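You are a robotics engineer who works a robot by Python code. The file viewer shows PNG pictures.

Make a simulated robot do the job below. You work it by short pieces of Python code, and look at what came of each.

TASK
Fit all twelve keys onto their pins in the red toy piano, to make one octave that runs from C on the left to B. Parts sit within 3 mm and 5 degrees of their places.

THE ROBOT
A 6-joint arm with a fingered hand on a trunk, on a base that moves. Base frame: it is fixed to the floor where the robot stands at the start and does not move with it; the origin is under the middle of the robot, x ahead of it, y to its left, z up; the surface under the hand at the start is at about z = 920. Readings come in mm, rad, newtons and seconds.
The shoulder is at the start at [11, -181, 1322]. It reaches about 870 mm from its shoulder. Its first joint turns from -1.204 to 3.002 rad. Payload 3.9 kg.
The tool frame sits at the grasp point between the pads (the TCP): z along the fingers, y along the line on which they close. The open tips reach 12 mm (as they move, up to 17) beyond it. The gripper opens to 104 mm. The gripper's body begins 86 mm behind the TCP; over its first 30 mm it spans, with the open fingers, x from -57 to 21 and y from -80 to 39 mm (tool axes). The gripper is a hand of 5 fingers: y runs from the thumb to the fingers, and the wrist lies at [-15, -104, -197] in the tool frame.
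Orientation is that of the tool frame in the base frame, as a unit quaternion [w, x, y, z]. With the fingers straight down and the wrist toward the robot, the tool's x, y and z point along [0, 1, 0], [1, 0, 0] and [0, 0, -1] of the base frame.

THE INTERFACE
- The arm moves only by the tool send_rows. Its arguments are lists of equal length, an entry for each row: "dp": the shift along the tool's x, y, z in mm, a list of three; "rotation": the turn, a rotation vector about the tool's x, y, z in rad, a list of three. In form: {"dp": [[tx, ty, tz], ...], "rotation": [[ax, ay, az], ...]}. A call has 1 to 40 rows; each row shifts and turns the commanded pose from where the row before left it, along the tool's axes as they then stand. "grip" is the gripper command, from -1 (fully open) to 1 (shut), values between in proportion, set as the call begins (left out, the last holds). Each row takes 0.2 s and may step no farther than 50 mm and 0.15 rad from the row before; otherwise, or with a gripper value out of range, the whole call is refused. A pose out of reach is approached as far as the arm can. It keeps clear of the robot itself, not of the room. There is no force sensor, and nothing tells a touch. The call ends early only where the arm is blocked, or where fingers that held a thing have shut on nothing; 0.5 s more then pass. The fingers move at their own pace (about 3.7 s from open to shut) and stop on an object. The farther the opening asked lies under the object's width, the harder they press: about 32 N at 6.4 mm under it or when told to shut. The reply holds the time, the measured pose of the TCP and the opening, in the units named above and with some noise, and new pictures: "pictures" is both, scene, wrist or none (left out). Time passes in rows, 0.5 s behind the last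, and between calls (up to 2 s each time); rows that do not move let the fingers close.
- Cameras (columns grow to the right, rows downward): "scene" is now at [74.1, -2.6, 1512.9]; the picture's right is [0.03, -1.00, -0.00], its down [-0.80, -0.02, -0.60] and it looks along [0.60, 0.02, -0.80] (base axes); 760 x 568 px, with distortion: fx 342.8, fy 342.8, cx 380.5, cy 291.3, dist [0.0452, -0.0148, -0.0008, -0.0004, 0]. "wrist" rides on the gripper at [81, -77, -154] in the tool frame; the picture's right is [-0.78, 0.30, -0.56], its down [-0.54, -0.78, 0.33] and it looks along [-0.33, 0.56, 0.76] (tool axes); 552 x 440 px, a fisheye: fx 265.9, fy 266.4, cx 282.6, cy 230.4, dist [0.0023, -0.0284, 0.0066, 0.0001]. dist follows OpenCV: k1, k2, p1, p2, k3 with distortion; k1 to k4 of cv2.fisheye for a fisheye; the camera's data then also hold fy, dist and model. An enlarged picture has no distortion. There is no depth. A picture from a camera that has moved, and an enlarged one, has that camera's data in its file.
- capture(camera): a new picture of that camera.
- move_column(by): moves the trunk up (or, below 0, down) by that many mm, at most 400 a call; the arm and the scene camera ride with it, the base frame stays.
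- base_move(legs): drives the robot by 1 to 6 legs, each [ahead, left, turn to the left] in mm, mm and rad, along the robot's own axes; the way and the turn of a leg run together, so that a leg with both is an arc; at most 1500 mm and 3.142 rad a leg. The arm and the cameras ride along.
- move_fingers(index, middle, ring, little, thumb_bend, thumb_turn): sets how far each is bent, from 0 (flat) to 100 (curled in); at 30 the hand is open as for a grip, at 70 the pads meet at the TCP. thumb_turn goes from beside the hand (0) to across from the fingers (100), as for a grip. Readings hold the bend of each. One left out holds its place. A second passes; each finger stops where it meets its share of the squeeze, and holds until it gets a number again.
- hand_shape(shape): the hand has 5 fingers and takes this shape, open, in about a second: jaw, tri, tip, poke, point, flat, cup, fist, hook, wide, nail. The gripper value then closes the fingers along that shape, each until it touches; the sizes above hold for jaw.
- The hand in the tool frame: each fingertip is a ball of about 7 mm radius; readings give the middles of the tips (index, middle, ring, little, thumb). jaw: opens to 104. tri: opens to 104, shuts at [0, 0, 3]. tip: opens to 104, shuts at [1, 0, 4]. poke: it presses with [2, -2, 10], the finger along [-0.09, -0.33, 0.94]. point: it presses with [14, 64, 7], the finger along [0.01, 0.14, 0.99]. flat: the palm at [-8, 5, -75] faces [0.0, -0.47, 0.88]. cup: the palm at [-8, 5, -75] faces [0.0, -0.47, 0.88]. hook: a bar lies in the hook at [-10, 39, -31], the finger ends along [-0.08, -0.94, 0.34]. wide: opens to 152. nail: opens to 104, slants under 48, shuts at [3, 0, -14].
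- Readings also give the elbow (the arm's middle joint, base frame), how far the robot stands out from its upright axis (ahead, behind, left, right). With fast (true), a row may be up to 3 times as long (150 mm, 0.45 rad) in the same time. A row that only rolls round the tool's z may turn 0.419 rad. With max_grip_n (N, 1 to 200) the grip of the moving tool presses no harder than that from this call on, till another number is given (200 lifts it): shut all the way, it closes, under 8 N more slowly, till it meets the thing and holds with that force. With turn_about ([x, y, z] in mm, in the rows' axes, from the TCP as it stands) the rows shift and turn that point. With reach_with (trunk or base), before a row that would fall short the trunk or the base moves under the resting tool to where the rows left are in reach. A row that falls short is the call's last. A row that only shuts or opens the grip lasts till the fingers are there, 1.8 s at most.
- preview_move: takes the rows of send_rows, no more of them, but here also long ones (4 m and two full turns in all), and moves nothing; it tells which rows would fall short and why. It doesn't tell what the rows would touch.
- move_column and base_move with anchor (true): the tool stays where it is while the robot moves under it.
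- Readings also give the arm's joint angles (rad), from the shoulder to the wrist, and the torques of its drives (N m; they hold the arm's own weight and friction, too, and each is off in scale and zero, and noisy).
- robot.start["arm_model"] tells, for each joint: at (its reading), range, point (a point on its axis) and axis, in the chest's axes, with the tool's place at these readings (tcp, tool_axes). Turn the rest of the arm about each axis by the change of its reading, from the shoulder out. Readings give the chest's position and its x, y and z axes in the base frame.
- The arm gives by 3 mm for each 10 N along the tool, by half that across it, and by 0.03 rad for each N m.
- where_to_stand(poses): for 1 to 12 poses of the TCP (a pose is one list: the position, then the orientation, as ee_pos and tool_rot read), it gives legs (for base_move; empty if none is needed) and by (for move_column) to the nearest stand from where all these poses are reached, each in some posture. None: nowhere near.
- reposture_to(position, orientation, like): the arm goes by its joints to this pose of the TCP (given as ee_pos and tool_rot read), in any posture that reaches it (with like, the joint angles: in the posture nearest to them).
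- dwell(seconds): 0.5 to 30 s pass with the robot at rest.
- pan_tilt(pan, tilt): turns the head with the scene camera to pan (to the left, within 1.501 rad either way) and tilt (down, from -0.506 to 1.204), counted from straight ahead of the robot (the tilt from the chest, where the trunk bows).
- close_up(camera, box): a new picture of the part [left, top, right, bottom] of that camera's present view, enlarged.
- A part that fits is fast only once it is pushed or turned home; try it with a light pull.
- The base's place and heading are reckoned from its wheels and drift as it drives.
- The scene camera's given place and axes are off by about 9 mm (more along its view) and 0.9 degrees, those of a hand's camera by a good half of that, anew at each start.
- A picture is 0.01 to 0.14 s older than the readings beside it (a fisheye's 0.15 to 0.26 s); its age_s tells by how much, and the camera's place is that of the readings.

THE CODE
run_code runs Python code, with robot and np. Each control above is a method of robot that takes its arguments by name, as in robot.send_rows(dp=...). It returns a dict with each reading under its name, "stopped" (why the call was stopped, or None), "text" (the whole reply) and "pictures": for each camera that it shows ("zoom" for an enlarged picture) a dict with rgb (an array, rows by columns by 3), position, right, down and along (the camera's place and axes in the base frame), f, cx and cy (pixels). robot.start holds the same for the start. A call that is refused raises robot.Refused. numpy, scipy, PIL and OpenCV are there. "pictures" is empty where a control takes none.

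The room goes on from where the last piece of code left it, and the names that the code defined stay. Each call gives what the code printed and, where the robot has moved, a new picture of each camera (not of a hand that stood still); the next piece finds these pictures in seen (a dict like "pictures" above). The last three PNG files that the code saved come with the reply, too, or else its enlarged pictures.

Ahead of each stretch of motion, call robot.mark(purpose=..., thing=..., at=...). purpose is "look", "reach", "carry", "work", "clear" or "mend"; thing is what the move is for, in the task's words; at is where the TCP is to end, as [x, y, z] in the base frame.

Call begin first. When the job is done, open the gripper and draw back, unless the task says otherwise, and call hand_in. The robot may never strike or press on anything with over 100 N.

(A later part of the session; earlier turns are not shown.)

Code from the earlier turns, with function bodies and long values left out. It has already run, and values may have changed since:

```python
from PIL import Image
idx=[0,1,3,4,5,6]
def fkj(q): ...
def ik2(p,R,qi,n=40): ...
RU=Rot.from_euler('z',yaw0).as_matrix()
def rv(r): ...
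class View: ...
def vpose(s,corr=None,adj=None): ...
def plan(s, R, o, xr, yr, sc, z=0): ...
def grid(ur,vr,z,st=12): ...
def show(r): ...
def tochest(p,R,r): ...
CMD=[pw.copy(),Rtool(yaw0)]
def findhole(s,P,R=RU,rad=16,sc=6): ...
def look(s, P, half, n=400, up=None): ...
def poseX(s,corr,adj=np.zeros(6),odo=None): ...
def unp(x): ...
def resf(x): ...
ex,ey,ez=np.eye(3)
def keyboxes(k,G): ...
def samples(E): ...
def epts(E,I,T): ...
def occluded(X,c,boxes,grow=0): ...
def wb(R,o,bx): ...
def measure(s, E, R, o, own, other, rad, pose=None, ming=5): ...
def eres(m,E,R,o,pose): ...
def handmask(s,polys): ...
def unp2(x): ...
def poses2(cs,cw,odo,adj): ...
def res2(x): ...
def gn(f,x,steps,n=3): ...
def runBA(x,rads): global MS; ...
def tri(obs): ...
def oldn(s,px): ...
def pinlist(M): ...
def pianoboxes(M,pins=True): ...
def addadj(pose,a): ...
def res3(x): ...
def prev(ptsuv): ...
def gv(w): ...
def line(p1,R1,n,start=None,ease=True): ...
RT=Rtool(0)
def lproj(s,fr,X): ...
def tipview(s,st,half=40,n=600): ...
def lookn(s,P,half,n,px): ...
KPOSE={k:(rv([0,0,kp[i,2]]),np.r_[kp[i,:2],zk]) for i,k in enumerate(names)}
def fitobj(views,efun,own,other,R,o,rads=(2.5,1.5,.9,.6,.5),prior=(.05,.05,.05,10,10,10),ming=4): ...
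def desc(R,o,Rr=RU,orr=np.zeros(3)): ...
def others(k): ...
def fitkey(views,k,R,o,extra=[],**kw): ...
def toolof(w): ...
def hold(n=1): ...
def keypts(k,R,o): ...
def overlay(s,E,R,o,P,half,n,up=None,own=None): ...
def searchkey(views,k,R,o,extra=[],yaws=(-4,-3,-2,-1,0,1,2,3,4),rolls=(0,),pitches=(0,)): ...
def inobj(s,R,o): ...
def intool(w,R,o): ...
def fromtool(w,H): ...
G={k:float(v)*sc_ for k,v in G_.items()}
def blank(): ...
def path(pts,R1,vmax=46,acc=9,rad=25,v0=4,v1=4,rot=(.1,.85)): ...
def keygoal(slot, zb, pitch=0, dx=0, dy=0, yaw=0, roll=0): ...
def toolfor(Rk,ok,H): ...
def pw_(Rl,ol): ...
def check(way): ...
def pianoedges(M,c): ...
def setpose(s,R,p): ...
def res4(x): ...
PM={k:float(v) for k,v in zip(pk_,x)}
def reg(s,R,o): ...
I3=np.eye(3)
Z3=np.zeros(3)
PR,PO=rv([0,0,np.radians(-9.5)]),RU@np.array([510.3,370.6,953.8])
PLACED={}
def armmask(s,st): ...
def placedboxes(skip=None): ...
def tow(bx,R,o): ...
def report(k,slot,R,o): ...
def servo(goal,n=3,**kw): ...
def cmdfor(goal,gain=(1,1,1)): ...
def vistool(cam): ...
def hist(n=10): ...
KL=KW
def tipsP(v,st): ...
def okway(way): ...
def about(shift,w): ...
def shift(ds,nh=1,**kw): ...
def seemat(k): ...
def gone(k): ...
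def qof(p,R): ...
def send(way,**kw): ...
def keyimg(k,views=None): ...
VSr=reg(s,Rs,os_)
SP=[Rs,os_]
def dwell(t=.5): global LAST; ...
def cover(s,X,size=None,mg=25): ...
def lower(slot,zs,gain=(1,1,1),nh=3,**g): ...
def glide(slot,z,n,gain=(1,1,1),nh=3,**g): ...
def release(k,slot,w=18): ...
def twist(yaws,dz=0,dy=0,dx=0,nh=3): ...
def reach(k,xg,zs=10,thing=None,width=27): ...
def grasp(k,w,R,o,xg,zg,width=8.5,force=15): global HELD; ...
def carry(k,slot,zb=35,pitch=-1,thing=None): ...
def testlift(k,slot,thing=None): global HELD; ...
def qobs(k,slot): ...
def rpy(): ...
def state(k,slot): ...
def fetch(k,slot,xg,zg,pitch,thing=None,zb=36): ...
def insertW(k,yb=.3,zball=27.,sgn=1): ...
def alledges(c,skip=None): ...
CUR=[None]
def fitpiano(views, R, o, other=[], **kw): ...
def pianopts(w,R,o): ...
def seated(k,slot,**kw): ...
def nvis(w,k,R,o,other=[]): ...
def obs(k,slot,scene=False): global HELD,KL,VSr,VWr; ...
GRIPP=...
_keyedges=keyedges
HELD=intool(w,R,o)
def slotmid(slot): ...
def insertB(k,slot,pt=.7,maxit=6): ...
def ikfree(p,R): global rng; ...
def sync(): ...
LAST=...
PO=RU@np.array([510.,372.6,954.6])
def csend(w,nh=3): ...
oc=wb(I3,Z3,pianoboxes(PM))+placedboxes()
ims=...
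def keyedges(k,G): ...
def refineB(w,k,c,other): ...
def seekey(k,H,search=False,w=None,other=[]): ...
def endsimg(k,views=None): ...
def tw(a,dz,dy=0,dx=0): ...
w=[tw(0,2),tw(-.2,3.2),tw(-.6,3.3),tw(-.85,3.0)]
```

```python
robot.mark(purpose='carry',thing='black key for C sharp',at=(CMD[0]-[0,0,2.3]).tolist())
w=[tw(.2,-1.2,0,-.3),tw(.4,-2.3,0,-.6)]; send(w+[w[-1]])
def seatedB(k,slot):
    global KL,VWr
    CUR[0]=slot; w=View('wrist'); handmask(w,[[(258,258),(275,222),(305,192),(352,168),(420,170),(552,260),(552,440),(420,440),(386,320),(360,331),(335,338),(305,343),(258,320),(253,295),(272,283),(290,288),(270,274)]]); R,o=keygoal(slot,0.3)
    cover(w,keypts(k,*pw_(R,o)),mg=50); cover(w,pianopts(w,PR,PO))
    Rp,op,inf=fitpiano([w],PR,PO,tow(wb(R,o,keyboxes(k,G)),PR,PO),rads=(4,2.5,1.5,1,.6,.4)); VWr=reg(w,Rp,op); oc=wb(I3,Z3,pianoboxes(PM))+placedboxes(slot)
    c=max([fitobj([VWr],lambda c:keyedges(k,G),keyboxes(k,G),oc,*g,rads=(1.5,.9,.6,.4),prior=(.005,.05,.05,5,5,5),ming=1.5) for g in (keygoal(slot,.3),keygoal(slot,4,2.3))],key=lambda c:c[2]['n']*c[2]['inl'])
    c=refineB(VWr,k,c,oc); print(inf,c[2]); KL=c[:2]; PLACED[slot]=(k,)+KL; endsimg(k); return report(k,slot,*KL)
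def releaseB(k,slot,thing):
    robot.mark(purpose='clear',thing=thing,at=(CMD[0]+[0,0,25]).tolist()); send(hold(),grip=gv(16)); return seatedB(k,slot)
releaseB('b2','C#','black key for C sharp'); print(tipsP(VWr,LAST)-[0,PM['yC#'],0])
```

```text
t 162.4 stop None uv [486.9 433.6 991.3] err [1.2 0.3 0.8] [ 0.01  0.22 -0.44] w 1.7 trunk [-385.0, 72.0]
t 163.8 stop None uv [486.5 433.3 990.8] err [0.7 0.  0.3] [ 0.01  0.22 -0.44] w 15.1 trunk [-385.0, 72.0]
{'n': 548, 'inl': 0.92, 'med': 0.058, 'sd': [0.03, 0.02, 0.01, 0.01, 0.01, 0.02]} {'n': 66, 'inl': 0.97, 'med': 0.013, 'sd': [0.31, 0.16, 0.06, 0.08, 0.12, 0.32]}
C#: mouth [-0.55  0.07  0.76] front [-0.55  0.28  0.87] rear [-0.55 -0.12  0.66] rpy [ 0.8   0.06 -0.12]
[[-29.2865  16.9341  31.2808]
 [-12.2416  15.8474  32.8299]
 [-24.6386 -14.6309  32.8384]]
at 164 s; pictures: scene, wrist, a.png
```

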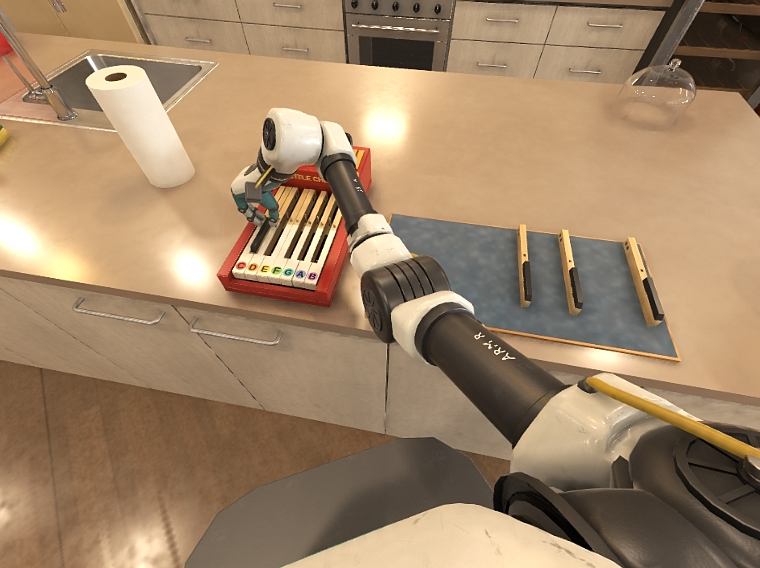

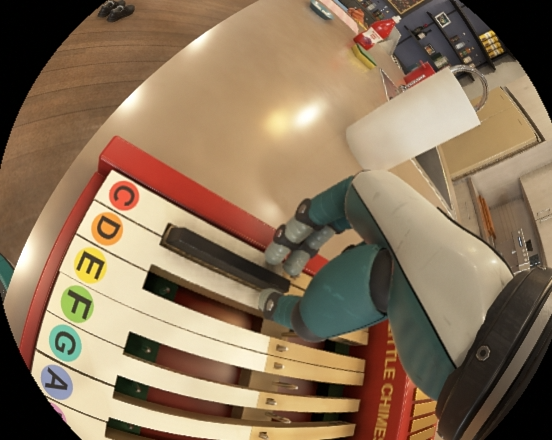

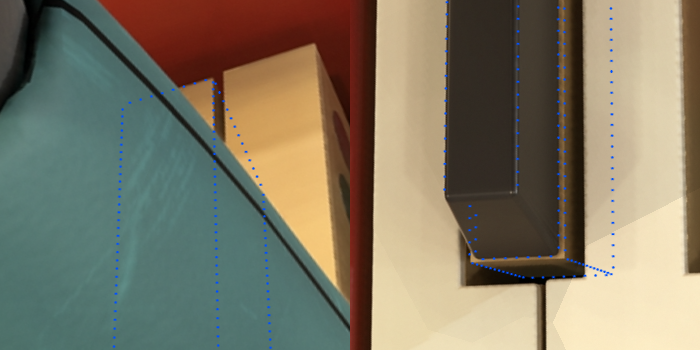

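```python
GY=np.radians(-2.5)
for k in ('b1','b3','b4','b5'): KPOSE[k]=(KPOSE[k][0],KPOSE[k][1]+RU@[-.5,.8,.7])
print(fetch('b3','D#',-40.5,11.3,-2.2,thing='black key for D sharp',zb=37.5)); endsimg('b3'); print((-HELD[0].T@HELD[1]).round(2),LAST['fingertips'],LAST['joint angles'])
```

```text
t 168.1 stop None uv [487.3 -99.6 969.9] err [-0.7  0.3 -0.5] [0.11 0.12 0.02] w 25.1 trunk [-385.0, 72.0]
b3 xyz [ 529.07 -100.55  947.47] rpy [-0.    0.02 -0.08] {'n': 109, 'inl': 0.96, 'med': 0.017, 'sd': [0.07, 0.17, 0.08, 0.03, 0.09, 0.19]} 
 tool in key xyz [-41.6   -0.81  22.6 ] rpy [-0.03  0.04 -2.57] [[9.3, 19.4, 4.2], [-8.0, 21.6, 4.4], [-25.2, -6.6, -55.4], [-37.3, -7.9, -61.7], [0.0, -21.8, 3.1]]
t 169.3 stop None uv [489.3 -99.4 959.5] err [ 0.3 -0.4  0.4] [0.11 0.12 0.02] w 25.1 trunk [-385.0, 72.0]
t 171.0 stop None uv [489.1 -99.5 959.3] err [ 0.1 -0.5  0.2] [0.11 0.12 0.02] w 2.8 trunk [-385.0, 72.0]
[[10.0, 6.6, 3.9], [-8.1, 8.9, 4.3], [-25.4, -7.1, -60.7], [-36.5, -8.1, -66.7], [-0.2, -12.4, 2.9]]
key in tool xyz [ 40.41   2.22 -10.43] rpy [-0.52 -0.21  4.93] {'n': 155, 'inl': 0.97, 'med': 0.019, 'sd': [0.1, 0.12, 0.05, 0.03, 0.09, 0.21]} of 156 tries 2
tool in key [-40.42   1.16  10.57]
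t 175.6 stop None uv [ 485.   406.5 1022.2] err [ 0.7 -0.5  1.1] [ 0.01 -0.03 -0.06] w 3.7 trunk [-385.0, 72.0]
D#: mouth [-1.16 -0.72 35.65] front [-0.97  4.73 32.62] rear [-1.33 -5.65 38.4 ] rpy [-0.94 -1.68 -3.08] | hand xyz [ 39.95   1.45 -14.17] rpy [-1.5   0.33  1.94]  166 0.93 165 piano 599 0.94
True
[-40.06  -0.47  13.91] [[8.1, 6.7, 3.8], [-8.6, 9.3, 3.2], [-25.3, -4.8, -65.9], [-37.3, -4.7, -69.3], [-0.2, -12.4, 2.9]] [0.99, -0.087, 0.0, 0.934, -2.697, 1.47, 2.257]
at 176 s; pictures: scene, wrist, a.png
```

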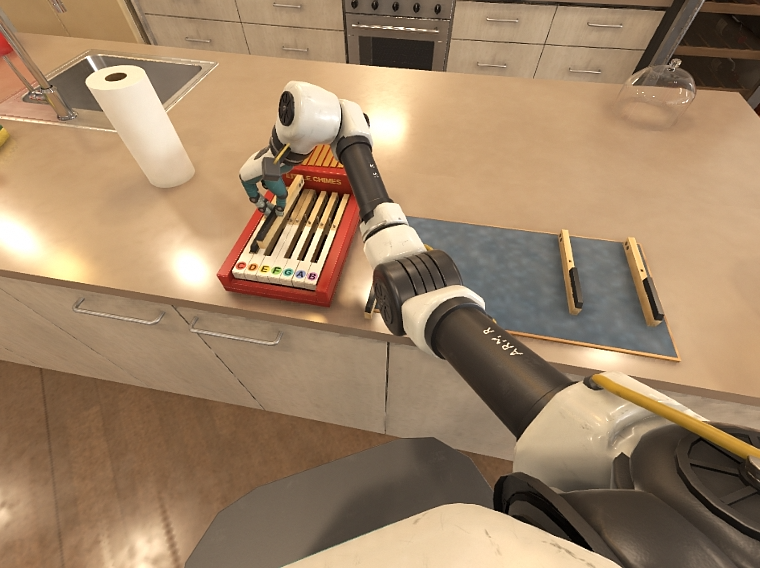

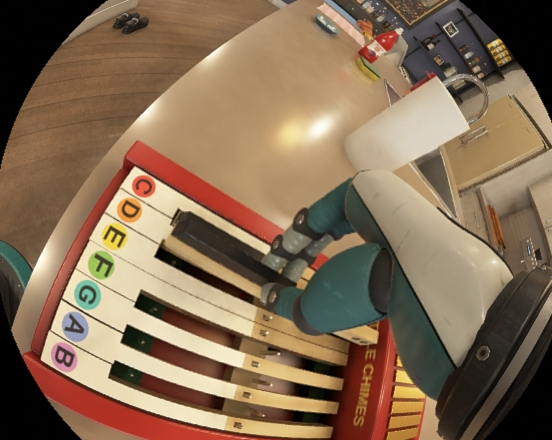

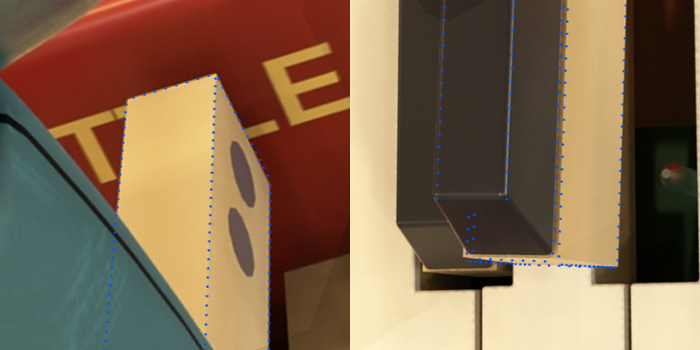

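```python
def insertB(k,slot,pt=0.,maxit=6):
    (yf,gf),(yr,gr)=slotmid(slot); yb=np.degrees((yr-yf)/200); print('slot mid',np.round([yf,gf,yr,gr,yb],2))
    m,f,r=state(k,slot); good=True; ntw=0
    for it in range(maxit):
        if not good: return False
        ro,pi,ya=rpy()
        if m[2]>29:
            if abs(m[1])<1.4 and abs(m[0])<1.8 and abs(ya-yb)<.9 and abs(ro)<1.5 and abs(pi-pt)<1.8 and m[2]<37:
                csend([cmdfor(keygoal(slot,z,pitch=pt,yaw=yb,dx=0,dy=0)) for z in [min(m[2]-.5,31.5),min(m[2]-1,29.8),28,25.5,22.5,19.5,17,15.5]])
            else: csend(line(*cmdfor(keygoal(slot,31.4,pitch=pt,yaw=yb)),3))
        elif m[2]>25: print('on the balance pin tip'); return False
        elif f[2]>18.7 or r[2]>19.3: print('rests on a neighbour'); return False
        elif f[2]>9:
            yg=ya+np.degrees((f[1]-.25)/102)*.6
            csend([cmdfor(keygoal(slot,m[2]+(5.2-m[2])*b,pitch=pi*(1-b)-1.3*b,yaw=yg,dx=.2,dy=m[1]*.3),(.5,1,1)) for b in [.15,.42,.68,.88,1]])
        elif f[2]<5.5 and m[2]<7.5:
            w=[cmdfor(keygoal(slot,m[2]+(1.2-m[2])*b,pitch=pi*(1-b),yaw=0,dx=0,dy=m[1]*.3),(.5,.8,.5)) for b in [.45,.85,1]]; csend(w,1); return True
        elif ntw<1 and abs(f[1]-.25)>.9:
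            ntw+=1; a=np.degrees((f[1]-.25)/102)*.8; csend([tw(a*.4,.6),tw(a*.8,.6),tw(a,0)])
        else: print('unclear'); return False
        m,f,r,good=qobs(k,slot)
    return False
if insertB('b3','D#'): releaseB('b3','D#','black key for D sharp')
else: endsimg('b3')
```

```text
slot mid [-0.15  1.8   0.01  1.57  0.05]
t 177.0 stop None uv [ 486.9  405.  1017.8] err [ 0.6  0.  -0.2] [-0.13  0.02 -0.05] w 1.9 trunk [-385.0, 72.0]
D#: mouth [ 0.07 -0.04 29.7 ] front [ 0.08 -0.03 30.59] rear [ 0.07 -0.05 28.89] rpy [ 0.1   0.5  -0.01] | hand xyz [ 40.55   1.15 -14.03] rpy [-1.41  0.83  1.83]  168 0.99 168 piano 566 0.93
t 179.3 stop None uv [ 485.2  406.  1004.2] err [-1.   1.   0.7] [0.11 0.18 0.01] w 1.9 trunk [-385.0, 72.0]
D#: mouth [ 0.55 -0.36 18.06] front [ 0.7  -2.87 23.  ] rear [ 0.41  1.92 13.59] rpy [0.73 2.79 1.4 ] | hand xyz [ 40.64   0.94 -12.68] rpy [-0.94  3.45  3.18]  156 0.89 156 piano 541 0.92
rests on a neighbour
at 179 s; pictures: scene, wrist, a.png
```

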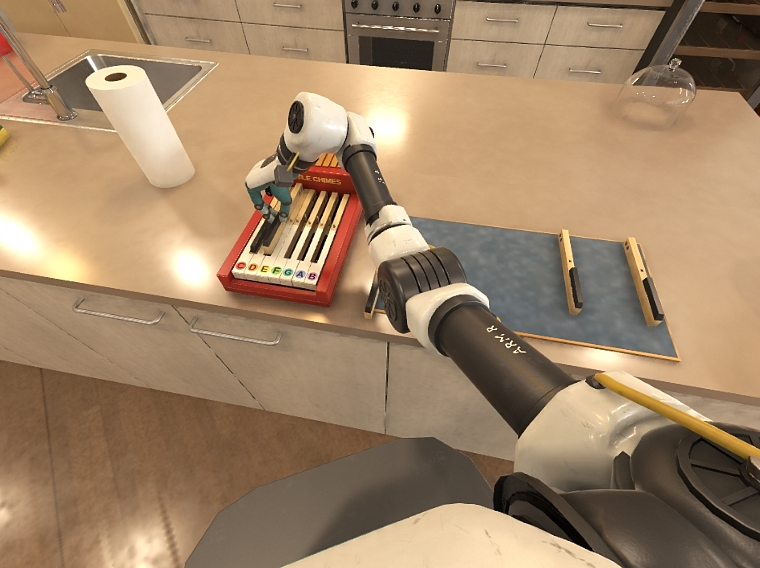

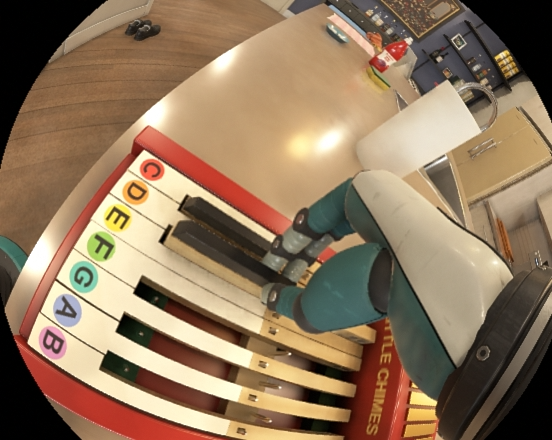

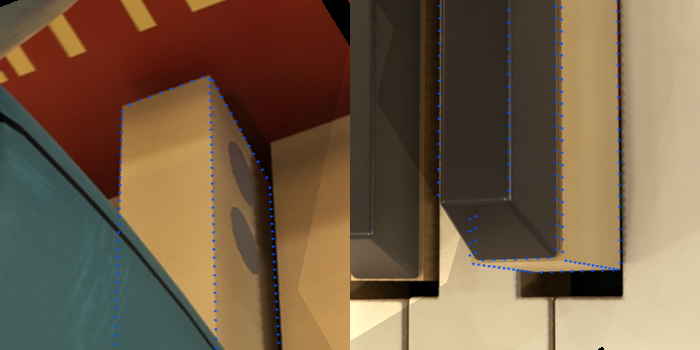

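```python
robot.mark(purpose='mend',thing='black key for D sharp',at=CMD[0].tolist())
csend([tw(-.3,1.2),tw(-.8,1.2),tw(-1.1,0)]); qobs('b3','D#'); endsimg('b3'); hist(2)
```

```text
t 180.5 stop None uv [ 485.7  406.  1003.9] err [-0.5  0.2  0.4] [ 0.24 -0.03  0.07] w 2.2 trunk [-385.0, 72.0]
D#: mouth [-0.42  0.45 17.02] front [-0.36 -0.65 20.29] rear [-0.48  1.44 14.07] rpy [-0.61  1.83  0.63] | hand xyz [ 40.36   1.44 -13.22] rpy [-2.37  2.78  3.48]  160 0.91 160 piano 545 0.91
vis-cmd [ 0.62 -0.33  1.35] [ 0.2   0.11 -0.07] read-cmd [-0.96  0.98  0.7 ]
vis-cmd [-0.51  0.35  0.64] [ 0.28 -0.2  -0.03] read-cmd [-0.47  0.17  0.4 ]
at 181 s; pictures: scene, wrist, a.png
```

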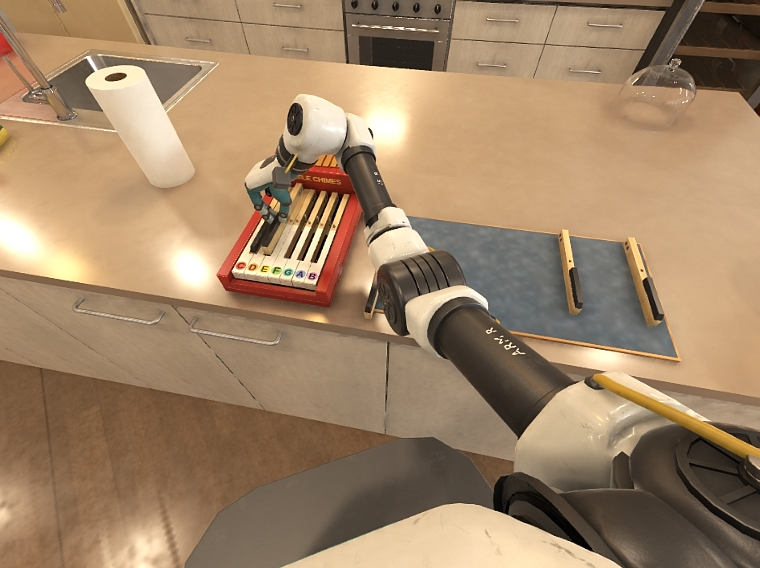

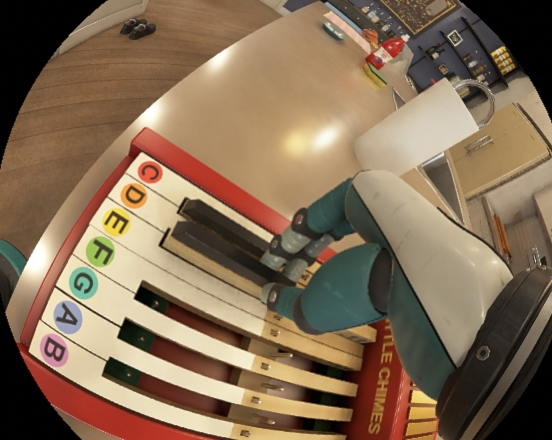

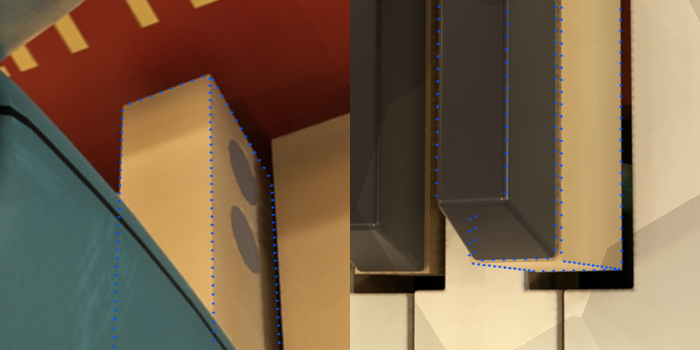

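```python
robot.mark(purpose='carry',thing='black key for D sharp',at=toolfor(*pw_(*keygoal('D#',1,0)),HELD)[0].tolist())
csend(line(*cmdfor(keygoal('D#',11.3,pitch=-.5,yaw=.1,dy=.15),(.5,1,1)),3)); g_=qobs('b3','D#')[3]
if g_ and insertB('b3','D#'): releaseB('b3','D#','black key for D sharp')
else: endsimg('b3')
```

```text
t 181.9 stop None uv [486.  406.  996.1] err [ 0.6  0.3 -0. ] [ 0.06  0.25 -0.01] w 2.2 trunk [-385.0, 72.0]
D#: mouth [ 0.2   0.3  10.72] front [ 0.21 -0.7  10.14] rear [ 0.19  1.2  11.26] rpy [ 0.2  -0.33  0.56] | hand xyz [ 40.37   2.06 -13.85] rpy [-1.77  2.86  3.98]  109 0.95 111 piano 558 0.93
slot mid [-0.15  1.8   0.01  1.57  0.05]
t 183.6 stop None uv [484.9 406.6 991.3] err [-0.1  0.8  1.4] [-0.01  0.3  -0.16] w 2.2 trunk [-385.0, 72.0]
D#: mouth [-0.02  0.01  4.9 ] front [-0.01  0.29  3.44] rear [-0.03 -0.24  6.22] rpy [-0.3  -0.82 -0.16] | hand xyz [ 40.33   2.12 -14.45] rpy [-2.01  3.1   3.75]  101 0.93 101 piano 560 0.91
t 184.6 stop None uv [485.5 407.  987.1] err [-0.   1.5  0.4] [ 0.3  -0.22 -0.35] w 2.2 trunk [-385.0, 72.0]
t 186.0 stop None uv [485.8 404.4 987.9] err [ 0.3 -1.1  1.2] [ 0.52 -0.32 -0.22] w 17.4 trunk [-385.0, 72.0]
{'n': 525, 'inl': 0.91, 'med': 0.047, 'sd': [0.03, 0.02, 0.01, 0.01, 0.01, 0.02]} {'n': 88, 'inl': 0.98, 'med': 0.011, 'sd': [0.38, 0.17, 0.08, 0.06, 0.13, 0.3]}
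D#: mouth [0.47 0.51 0.09] front [ 0.47  0.14 -0.57] rear [0.46 0.84 0.69] rpy [-0.07 -0.37  0.21]
at 186 s; pictures: scene, wrist, a.png
```

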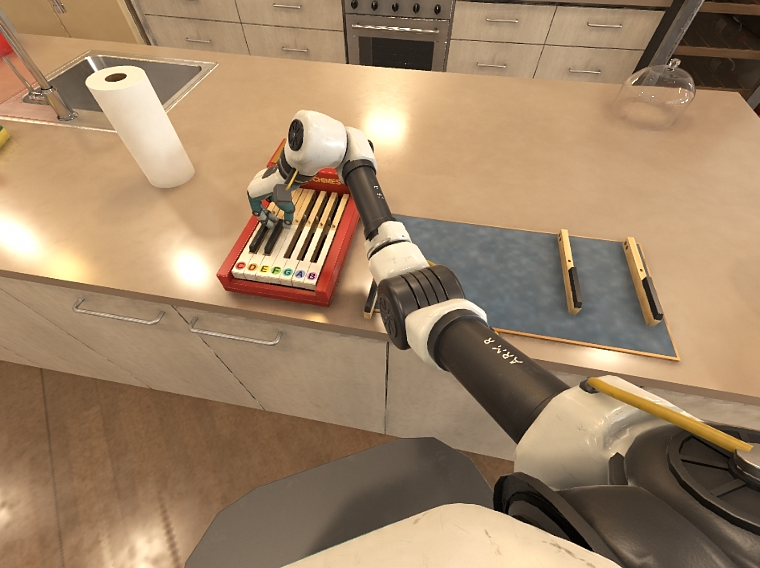

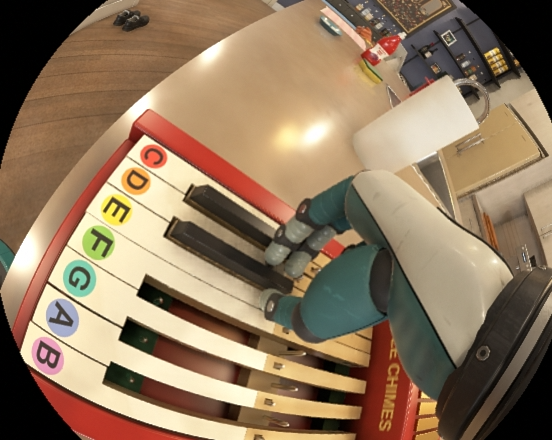

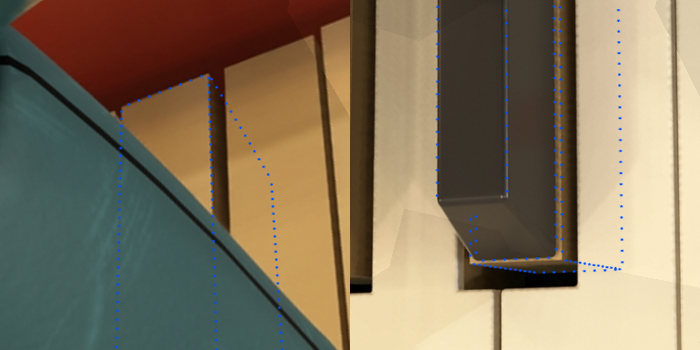

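```python
print(tipsP(VWr,LAST)-[0,PM['yD#'],0])
def clear(): return shift([[0,-1.5,1.2],[0,-2.2,6],[0,-2.2,14]],0)
def reach(k,xg,zs=10,thing=None,width=27):
    Rk,ok_=KPOSE[k]; top=G['ch'] if k[0]=='b' else 0
    g=ok_+Rk@[xg,0,top+zs]; robot.mark(purpose='reach',thing=thing or 'key '+k,at=(ok_+Rk@[xg,0,top+1.5]).tolist())
    zc=max(PO[2]+62,CMD[0][2]+12); a=CMD[0].copy(); a[2]=zc
    b=PO+PR@[.5*(((a-PO)@PR)[0]+((g-PO)@PR)[0]),-125,0]; b[2]=zc; c=g.copy(); c[2]=max(g[2]+24,990)
    way=path([a,b,c,g],Rk@rv([0,0,GY])@RT,rad=16,v0=7,v1=2,acc=10,rot=(.03,.8)); way+=[way[-1]]*3
    if check(way): return send(way,grip=gv(width))
clear()
if reach('b4',-40.5,thing='black key for F sharp'):
    w,R,o=seemat('b4')
    s=View('scene'); cover(s,grid((340,640),(280,470),975)); Image.fromarray(plan(s,PR,PO,(-170,120),(-105,105),3.2,20)).save('a.png')
```

```text
[[-29.5357  16.0094  29.5357]
 [-12.8998  14.3066  31.4006]
 [-23.4264 -15.5107  29.77  ]]
t 187.2 stop None uv [ 484.9  404.8 1002.2] err [-0.7  1.4  1.5] [-0.2   0.21 -0.01] w 17.3 trunk [-385.0, 72.0]
t 191.7 stop None uv [ 488.3 -187.4  970.7] err [0.6 0.6 0.3] [ 0.   -0.   -0.19] w 26.0 trunk [-385.0, 72.0]
b4 xyz [ 529.09 -188.3   948.47] rpy [ 0.01  0.   -0.1 ] {'n': 109, 'inl': 0.97, 'med': 0.018, 'sd': [0.07, 0.17, 0.08, 0.03, 0.09, 0.19]} 
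 tool in key xyz [-40.66  -0.38  22.37] rpy [-0.09  0.04 -2.68] [[8.0, 19.8, 4.5], [-9.4, 21.1, 3.9], [-24.5, -7.2, -55.2], [-36.6, -8.6, -62.0], [0.1, -21.1, 2.8]]
at 192 s; pictures: scene, wrist, a.png
```

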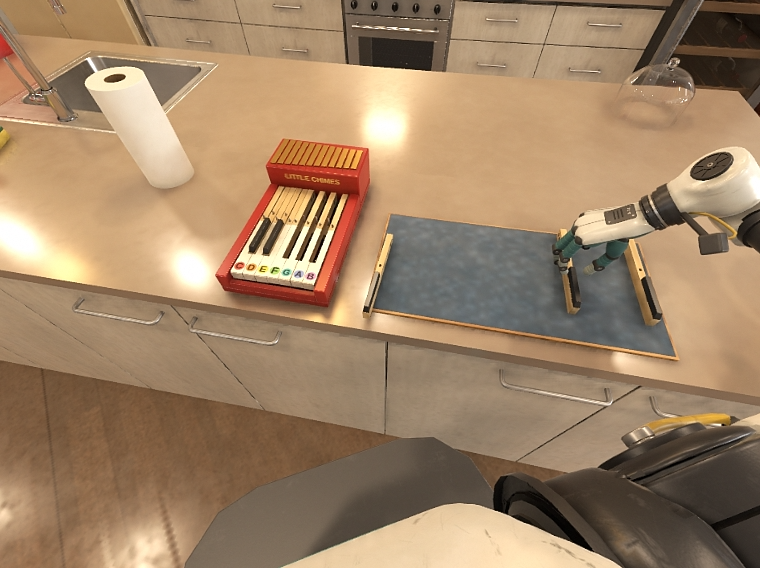

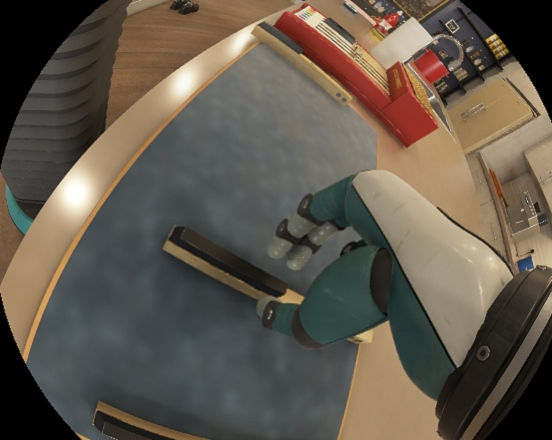

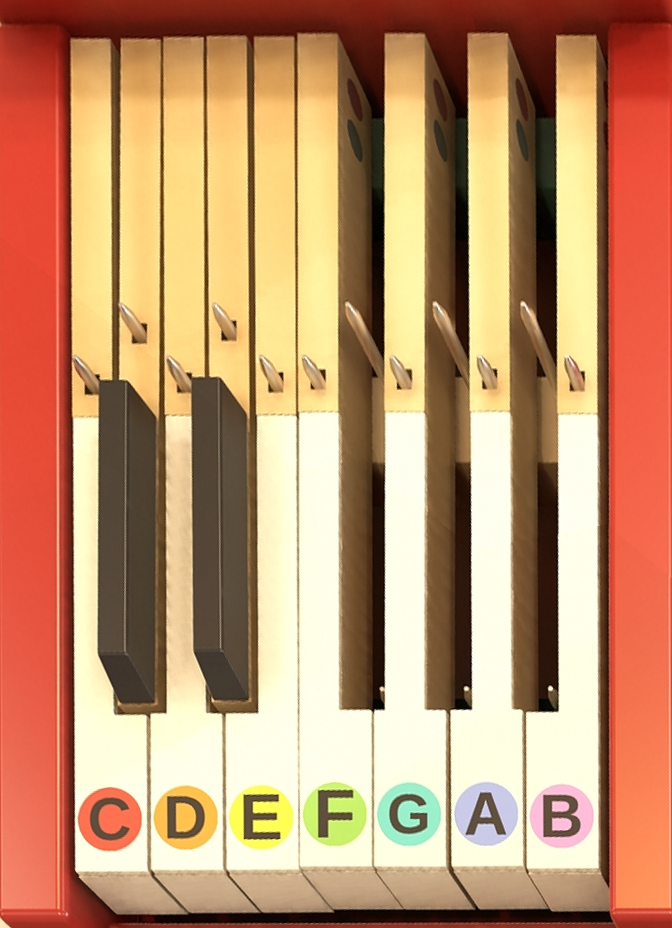

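```python
def insertT(k,slot,maxit=7):
    (yf,gf),(yr,gr)=slotmid(slot); yb=np.degrees((yr-yf)/200); ym=float(np.clip(.45*yf+.55*yr,-.25,.25)); print('slot mid',np.round([yf,gf,yr,gr,yb],2))
    m,f,r=state(k,slot); good=True; ntw=0; nal=0
    for it in range(maxit):
        if not good: return False
        ro,pi,ya=rpy()
        if m[2]>28.9:
            if abs(m[1])<1.6 and abs(m[0])<1.9 and abs(ya-yb)<1.6 and abs(ro)<1.6 and abs(pi-.5)<2.5 and m[2]<37:
                csend([cmdfor(keygoal(slot,z,pitch=.5,yaw=yb,dy=ym)) for z in [min(m[2]-.5,32),min(m[2]-1,30),27.5,25,23.2]])
            elif nal<2: nal+=1; csend(line(*cmdfor(keygoal(slot,31.6,pitch=.5,yaw=yb)),3))
            else: print('does not line up'); return False
        elif m[2]>26: print('on the balance pin tip'); return False
        elif m[2]>20.8:
            if abs(ya-yb)<1.0 or ntw>0: csend([cmdfor(keygoal(slot,z,pitch=.7,yaw=yb,dy=.5*(ym+m[1])),(.6,1,1)) for z in [m[2]-.3,m[2]-.9,20.3,18.2,16.5]])
            else: ntw+=1; csend(line(*cmdfor(keygoal(slot,22.8,pitch=.5,yaw=yb,dy=.5*(ym+m[1])),(.6,1,1)),2))
        elif f[2]>19.3 or r[2]>19.6: print('rests on a neighbour'); return False
        elif f[2]>9:
            csend([cmdfor(keygoal(slot,m[2]+(4.6-m[2])*b,pitch=pi*(1-b)-1.*b,yaw=yb*.5,dx=.2,dy=m[1]*.3),(.5,1,.7)) for b in [.15,.42,.68,.88,1]])
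        elif f[2]<5.5 and m[2]<7.5:
            if m[2]>2.6: csend([cmdfor(keygoal(slot,m[2]+(1.8-m[2])*b,pitch=pi*(1-b)-.2*b,yaw=0,dx=0,dy=m[1]*.3),(.5,.8,.5)) for b in [.55,1]],1)
            return True
        else: print('unclear'); return False
        m,f,r,good=qobs(k,slot)
    return False
if grasp('b4',w,R,o,-40.5,12.4,width=0) and carry('b4','F#',zb=36.5,pitch=-1.2,thing='black key for F sharp') and qobs('b4','F#')[3]:
    if insertT('b4','F#'): releaseB('b4','F#','black key for F sharp')
    else: endsimg('b4')
```

```text
t 192.7 stop None uv [ 487.9 -187.8  960. ] err [ 0.  -0.3 -0.4] [-0.12  0.11 -0.19] w 26.0 trunk [-385.0, 72.0]
t 194.5 stop None uv [ 488.1 -187.8  960.1] err [ 0.2 -0.2 -0.3] [-0.01  0.11 -0.19] w 6.3 trunk [-385.0, 72.0]
[[9.2, 7.6, 4.6], [-9.2, 8.5, 3.9], [-25.2, -6.7, -61.5], [-36.2, -8.2, -66.6], [0.4, -10.9, 2.4]]
key in tool xyz [ 40.92   0.81 -11.64] rpy [-1.72 -0.12  2.37] {'n': 164, 'inl': 0.98, 'med': 0.019, 'sd': [0.1, 0.12, 0.05, 0.03, 0.1, 0.2]} of 168 tries 0
tool in key [-40.9    0.53  11.72]
t 199.2 stop None uv [ 486.2  366.8 1022.9] err [2.1 1.4 0.9] [ 0.3  -0.02 -0.09] w 6.3 trunk [-385.0, 72.0]
F#: mouth [-0.58  2.67 36.58] front [-0.54  0.4  38.3 ] rear [-0.61  4.72 35.02] rpy [-0.4   0.96  1.28] | hand xyz [ 40.43   1.35 -13.32] rpy [-2.63  2.24  3.74]  158 0.97 162 piano 537 0.93
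slot mid [ 0.27  0.84 -0.19  1.11 -0.13]
t 200.5 stop None uv [ 484.4  364.5 1017.1] err [-0.1  0.9  0.5] [ 0.16  0.25 -0.06] w 6.3 trunk [-385.0, 72.0]
F#: mouth [-0.7  -1.11 30.45] front [-0.68 -0.1  31.76] rear [-0.71 -2.02 29.26] rpy [-0.2   0.74 -0.57] | hand xyz [ 40.31   1.12 -13.65] rpy [-2.65  2.2   3.29]  162 0.96 164 piano 516 0.93
t 202.2 stop None uv [ 485.2  366.1 1010.3] err [0.  1.9 1.1] [ 0.08  0.14 -0.04] w 6.2 trunk [-385.0, 72.0]
F#: mouth [-1.03 -0.34 23.07] front [-1.01 -0.72 25.15] rear [-1.05 -0.   21.19] rpy [-0.22  1.17  0.21] | hand xyz [ 40.11   1.16 -14.21] rpy [-2.77  3.    3.52]  157 0.98 161 piano 505 0.92
t 203.9 stop None uv [ 486.2  365.7 1003.3] err [0.1 1.1 1. ] [ 0.09  0.28 -0.16] w 6.3 trunk [-385.0, 72.0]
F#: mouth [ 0.12 -0.16 15.03] front [ 0.18  1.05 18.31] rear [ 0.07 -1.24 12.07] rpy [ 0.46  1.84 -0.68] | hand xyz [ 40.18   0.98 -15.13] rpy [-2.28  4.05  3.05]  125 0.95 127 piano 501 0.91
t 205.6 stop None uv [486.9 365.8 991.6] err [2.2 1.2 1.7] [0.11 0.23 0.15] w 6.3 trunk [-385.0, 72.0]
F#: mouth [0.95 0.22 5.09] front [0.97 1.09 3.23] rear [ 0.93 -0.57  6.77] rpy [ 0.65 -1.05 -0.48] | hand xyz [ 40.17   0.5  -15.03] rpy [-2.12  4.16  2.62]  104 0.98 107 piano 506 0.91
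t 206.3 stop None uv [485.4 365.5 987.7] err [1.2 1.  0.6] [0.05 0.21 0.01] w 6.3 trunk [-385.0, 72.0]
t 207.7 stop None uv [485.4 365.4 987.8] err [1.2 0.9 0.7] [-0.07  0.21  0.01] w 17.0 trunk [-385.0, 72.0]
{'n': 501, 'inl': 0.9, 'med': 0.07, 'sd': [0.02, 0.02, 0.01, 0.01, 0.01, 0.03]} {'n': 88, 'inl': 0.94, 'med': 0.008, 'sd': [0.23, 0.14, 0.07, 0.06, 0.12, 0.25]}
F#: mouth [ 0.07  0.18 -0.08] front [ 0.07  0.16 -1.08] rear [0.06 0.21 0.83] rpy [-0.08 -0.56  0.01]
at 208 s; pictures: scene, wrist, a.png
```

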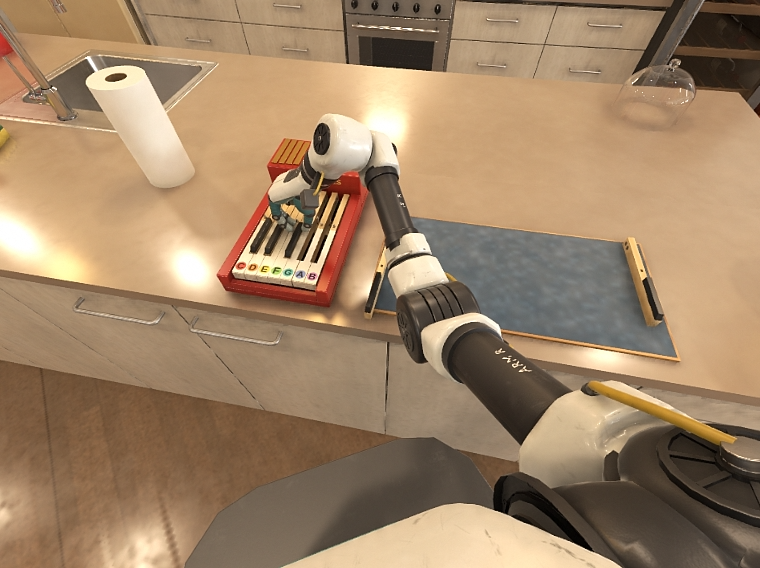

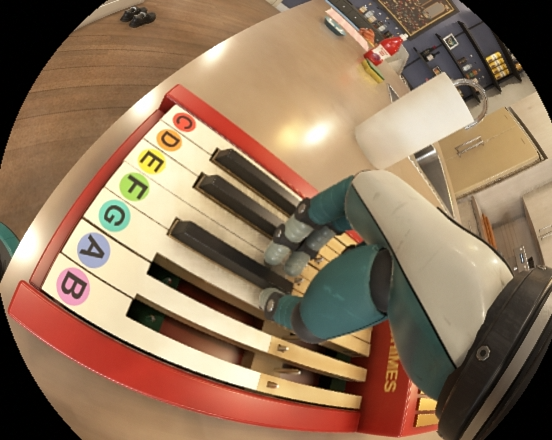

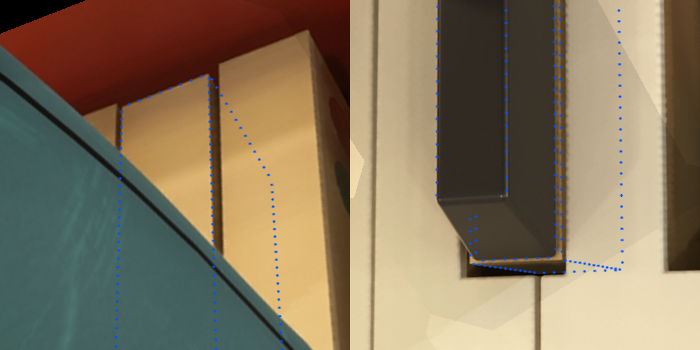

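```python
print(fetch('b5','G#',-40.5,12.4,-1.2,thing='black key for G sharp',zb=36.3)); print(LAST['joint angles'])
```

```text
would fall short: row 16 (row 16: the arm can't take that pose from this posture; short by 22.0 mm and 0.0 rad; another posture of the arm reaches the last pose; with reach_with the robot looks for a place from which the rows are in reach)
False
[0.838, -0.016, 0.0, 1.096, -2.621, 1.473, 2.171]
at 208 s; pictures: scene, wrist
```

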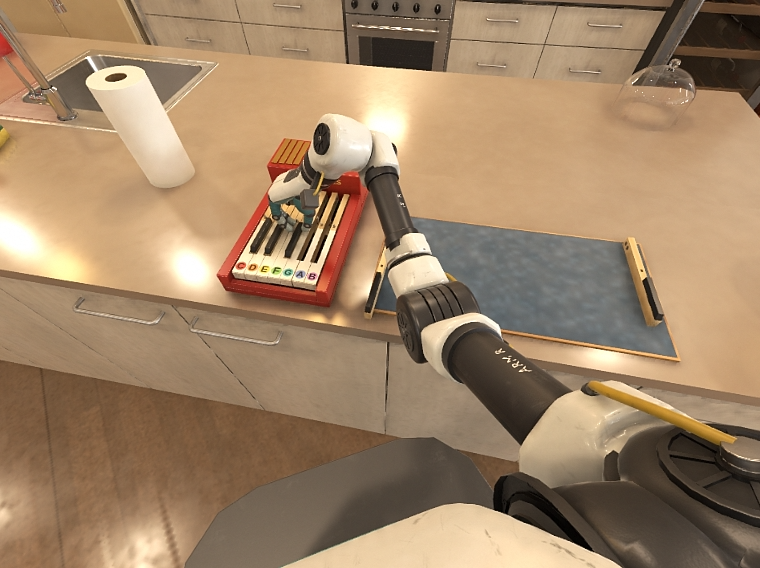

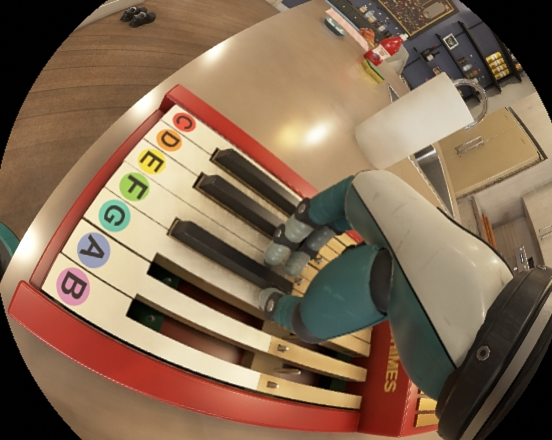

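```python
def qpath(way):
    q=np.array(LAST['joint angles'])
    for i,(p,R) in enumerate(way):
        q,e=ik2(*tochest(p,R,LAST),q.copy(),80); print(i+1,(RU.T@p).round(),q[idx].round(2),round(e,1),np.linalg.svd(fkj(q)[2])[1][-1].round())
def reachway(k,xg,zs=10,du=0,vmax=46,zb=None):
    Rk,ok_=KPOSE[k]; top=G['ch']; g=ok_+Rk@[xg,0,top+zs]
    zc=max(PO[2]+62,CMD[0][2]+12); a=CMD[0].copy(); a[2]=zc
    b=PO+PR@[.5*(((a-PO)@PR)[0]+((g-PO)@PR)[0])+du,-125,0]; b[2]=zb or zc; c=g.copy(); c[2]=g[2]+16
    way=path([a,b,c,g],Rk@rv([0,0,GY])@RT,rad=16,v0=7,v1=2,acc=10,rot=(.03,.8),vmax=vmax); return way+[way[-1]]*3
way=reachway('b5',-40.5); qpath(way[:-3]); print(check(way),check(reachway('b5',-40.5,vmax=38)))
```

```text
1 [484. 365. 994.] [ 0.84 -0.01  1.11 -2.61  1.48  2.17] 0.0 108.0
2 [ 484.  363. 1010.] [ 0.86 -0.    1.13 -2.61  1.52  2.19] 0.0 110.0
3 [ 485.  339. 1017.] [ 0.83  0.04  1.2  -2.57  1.57  2.2 ] 0.0 117.0
4 [ 485.  304. 1017.] [ 0.79  0.11  1.28 -2.5   1.62  2.21] 0.0 125.0
5 [ 486.  259. 1017.] [ 0.74  0.21  1.35 -2.4   1.65  2.22] 0.0 132.0
6 [ 487.  215. 1015.] [ 0.69  0.32  1.41 -2.29  1.67  2.22] 0.0 134.0
7 [ 487.  171. 1013.] [ 0.63  0.44  1.45 -2.17  1.67  2.21] 0.0 130.0
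8 [ 487.  127. 1010.] [ 0.58  0.56  1.47 -2.05  1.65  2.2 ] 0.0 122.0
9 [ 487.   83. 1008.] [ 0.51  0.68  1.47 -1.92  1.61  2.17] 0.0 110.0
10 [ 487.   39. 1005.] [ 0.44  0.81  1.46 -1.79  1.56  2.12] 0.0 97.0
11 [ 487.   -5. 1003.] [ 0.36  0.93  1.43 -1.66  1.51  2.05] 0.0 83.0
12 [ 487.  -49. 1001.] [ 0.26  1.06  1.39 -1.52  1.45  1.96] 0.0 67.0
13 [487. -94. 998.] [ 0.15  1.17  1.33 -1.36  1.4   1.84] 0.0 50.0
14 [ 487. -138.  996.] [ 0.01  1.29  1.26 -1.2   1.35  1.7 ] 0.0 33.0
15 [ 487. -182.  994.] [-0.14  1.39  1.17 -1.01  1.32  1.55] 0.0 15.0
16 [ 487. -226.  991.] [-0.31  1.48  1.06 -0.81  1.31  1.38] 0.4 0.0
17 [ 487. -266.  989.] [-0.16  1.4   0.9  -0.95  1.46  1.31] 0.0 13.0
18 [ 487. -297.  988.] [ 0.01  1.34  0.74 -1.11  1.59  1.25] 0.0 21.0
19 [ 487. -317.  983.] [ 0.15  1.29  0.61 -1.25  1.68  1.18] 0.0 23.0
20 [ 487. -320.  972.] [ 0.2   1.27  0.57 -1.3   1.69  1.15] 0.0 25.0
21 [ 487. -320.  970.] [ 0.2   1.26  0.56 -1.31  1.69  1.14] 0.0 25.0
would fall short: row 16 (row 16: the arm can't take that pose from this posture; short by 12.0 mm and 0.0 rad; another posture of the arm reaches the last pose; with reach_with the robot looks for a place from which the rows are in reach)
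would fall short: row 19 (row 19: the arm can't take that pose from this posture; short by 29.0 mm and 0.0 rad; another posture of the arm reaches the last pose; with reach_with the robot looks for a place from which the rows are in reach)
False False
at 208 s; pictures: scene, wrist
```

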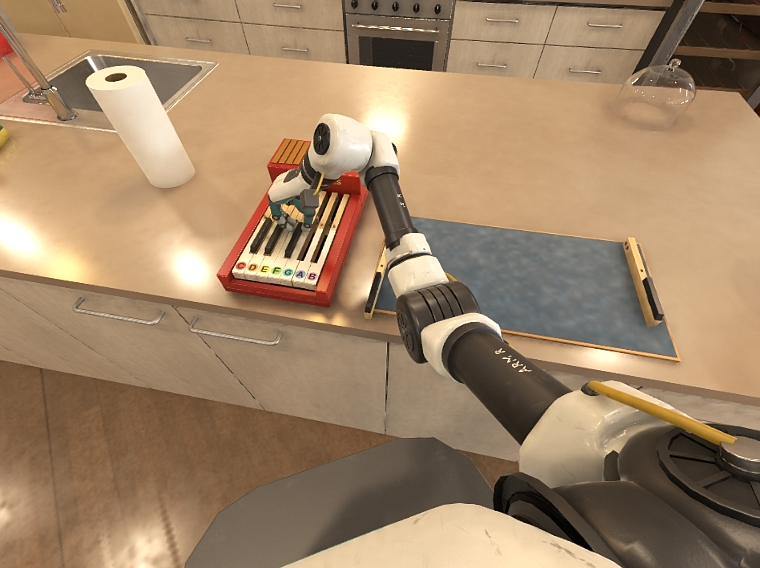

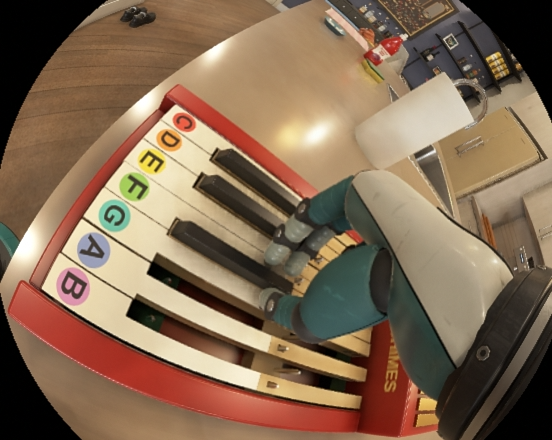

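```python
VIA=RU@np.array([522,-215,982.])
Rk,ok_=KPOSE['b5']; g=ok_+Rk@[-40.5,0,G['ch']+10]; a=CMD[0].copy(); a[2]=PO[2]+62
way=path([a,PO+PR@[-20,-125,62],VIA,g+[0,0,8],g],Rk@rv([0,0,GY])@RT,rad=16,v0=7,v1=2,acc=10,rot=(.03,.8),vmax=44); way+=[way[-1]]*3
robot.mark(purpose='reach',thing='black key for G sharp',at=(g-[0,0,9]).tolist())
def carry2(k,slot,via,zb,pitch,thing,lift):
    pf,_=toolfor(*pw_(*keygoal(slot,0,0)),HELD); robot.mark(purpose='carry',thing=thing,at=pf.tolist())
    pg,Rg=toolfor(*pw_(*keygoal(slot,zb,pitch,dx=0,dy=0)),HELD); zc=pg[2]+12
    b=PO+PR@[((pg-PO)@PR)[0]-8,-135,0]; b[2]=zc
    way=path([CMD[0]+[0,0,lift]]+via+[b,pg+PR@[-1.5,0,12],pg],Rg,rad=16,v0=4,v1=1.5,acc=8,vmax=44); way+=[way[-1]]*3
    if check(way): return send(way)
if check(way):
    send(way,grip=gv(27)); w,R,o=seemat('b5')
    if grasp('b5',w,R,o,-40.5,12.6,width=0) and carry2('b5','G#',[VIA],36.3,-1.2,'black key for G sharp',20): qobs('b5','G#'); endsimg('b5'); hist(1)
```

```text
t 213.3 stop None uv [ 487.  -320.1  969.3] err [-0.2  0.1 -1.1] [-0.01  0.11 -0.09] w 27.8 trunk [-385.0, 72.0]
b5 xyz [ 527.49 -318.5   947.46] rpy [-0.04 -0.04 -0.17] {'n': 111, 'inl': 0.97, 'med': 0.018, 'sd': [0.07, 0.17, 0.08, 0.03, 0.09, 0.19]} 
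 tool in key xyz [-39.25  -1.85  20.82] rpy [-0.15  0.05 -2.67] [[8.9, 20.1, 4.4], [-8.4, 20.9, 4.0], [-25.2, -6.8, -54.6], [-35.4, -7.5, -61.5], [0.2, -21.2, 2.8]]
t 214.2 stop None uv [ 485.1 -317.3  962.3] err [-0.8  1.1  0.1] [-0.01  0.11 -0.09] w 27.8 trunk [-385.0, 72.0]
t 216.0 stop None uv [ 485.6 -317.   962.3] err [-0.3  1.3  0.1] [-0.01  0.11 -0.09] w 6.1 trunk [-385.0, 72.0]
[[7.7, 6.6, 4.1], [-9.3, 6.9, 3.8], [-25.8, -7.2, -59.0], [-36.1, -6.8, -65.9], [0.2, -11.8, 1.9]]
key in tool xyz [ 42.75  -0.41 -13.67] rpy [-0.81 -0.14  2.01] {'n': 169, 'inl': 0.98, 'med': 0.026, 'sd': [0.1, 0.13, 0.05, 0.03, 0.1, 0.22]} of 174 tries 5
tool in key [-42.68   1.72  13.79]
t 221.8 stop None uv [ 482.9  340.1 1023.1] err [ 0.4  0.9 -0.7] [-0.04 -0.14 -0.09] w 5.2 trunk [-385.0, 72.0]
G#: mouth [-2.92  1.8  34.82] front [-2.91  2.48 33.48] rear [-2.93  1.18 36.03] rpy [-2.33 -0.75 -0.4 ] | hand xyz [ 42.1   -0.39 -15.82] rpy [-3.2   0.51  1.8 ]  171 0.94 173 piano 412 0.93
vis-cmd [-2.31  2.64  0.48] [ 0.05 -0.24 -0.16] read-cmd [ 0.38  0.91 -0.69]
at 222 s; pictures: scene, wrist, a.png
```

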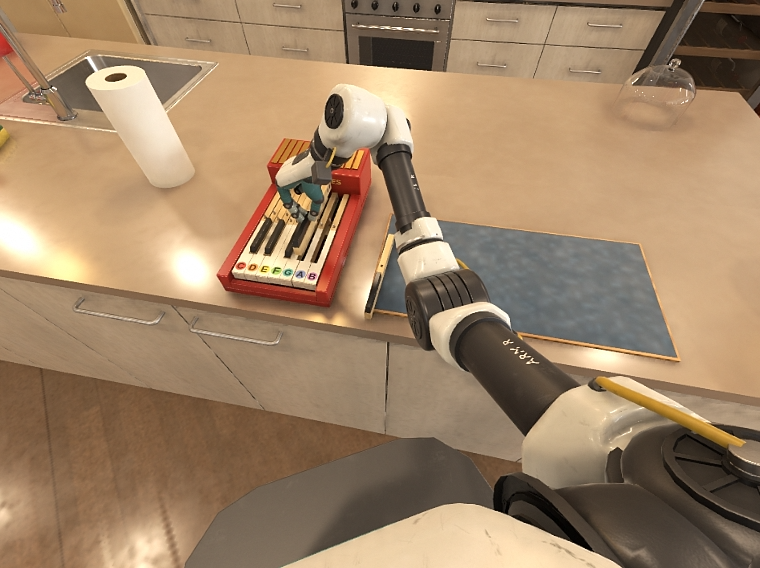

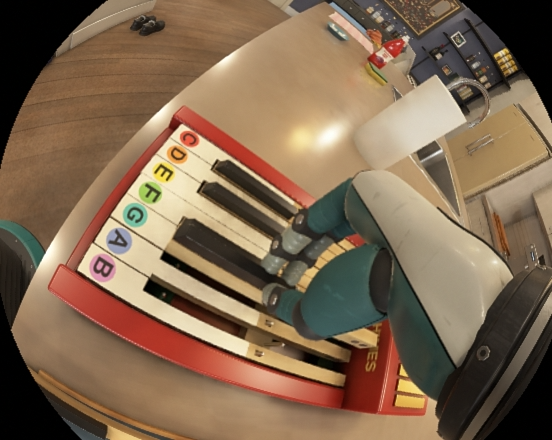

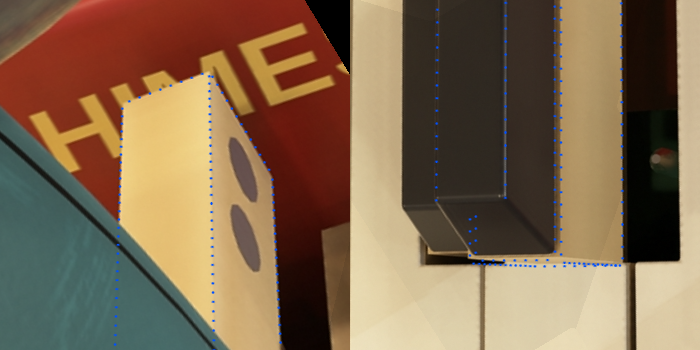

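```python
print(LAST['robot x, y, heading'],LAST['chest position'],LAST['fingertips'])
s=View('scene'); armmask(s,LAST); CUR[0]='G#'; cover(s,pianopts(s,PR,PO))
Rs,os_,inf=fitpiano([s],*SP,tow(wb(*KL,keyboxes('b5',G)),*SP),rads=(5,3,2,1.3,.9,.7),prior=(.003,.003,.01,3,3,.5)); print(desc(*SP),desc(Rs,os_),inf); SP=[Rs,os_]
obs('b5','G#',True); print((-HELD[0].T@HELD[1]).round(2)); keyimg('b5',[VWr,VSr])
```

```text
[-61.3, 109.7, 0.324] [-79.9, 96.8, 1281.5] [[7.7, 6.6, 4.1], [-9.3, 6.9, 3.8], [-24.8, -4.4, -66.9], [-36.6, -5.7, -70.0], [0.2, -11.8, 1.9]]
xyz [510.26 371.13 955.31] rpy [ 0.05  0.07 -0.16] xyz [510.64 373.08 954.16] rpy [-0.05  0.3  -0.03] {'n': 593, 'inl': 0.76, 'med': 0.114, 'sd': [0.04, 0.03, 0.02, 0.17, 0.1, 0.16]}
key in tool xyz [ 42.12  -0.45 -15.65] rpy [-3.29  0.58  1.81] {'n': 171, 'inl': 0.96, 'med': 0.043, 'sd': [0.11, 0.15, 0.07, 0.04, 0.12, 0.24]} of 174 tries 0
 piano W xyz [511.45 371.45 953.94] rpy [-0.06  0.18 -0.13] {'n': 408, 'inl': 0.93, 'med': 0.055, 'sd': [0.03, 0.03, 0.01, 0.01, 0.02, 0.04]}
G#: mouth [-2.94  1.69 35.04] front [-2.93  2.36 33.79] rear [-2.95  1.08 36.17] rpy [-2.41 -0.7  -0.39]
[-42.25   0.9   15.26]
at 222 s; pictures: a.png
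```

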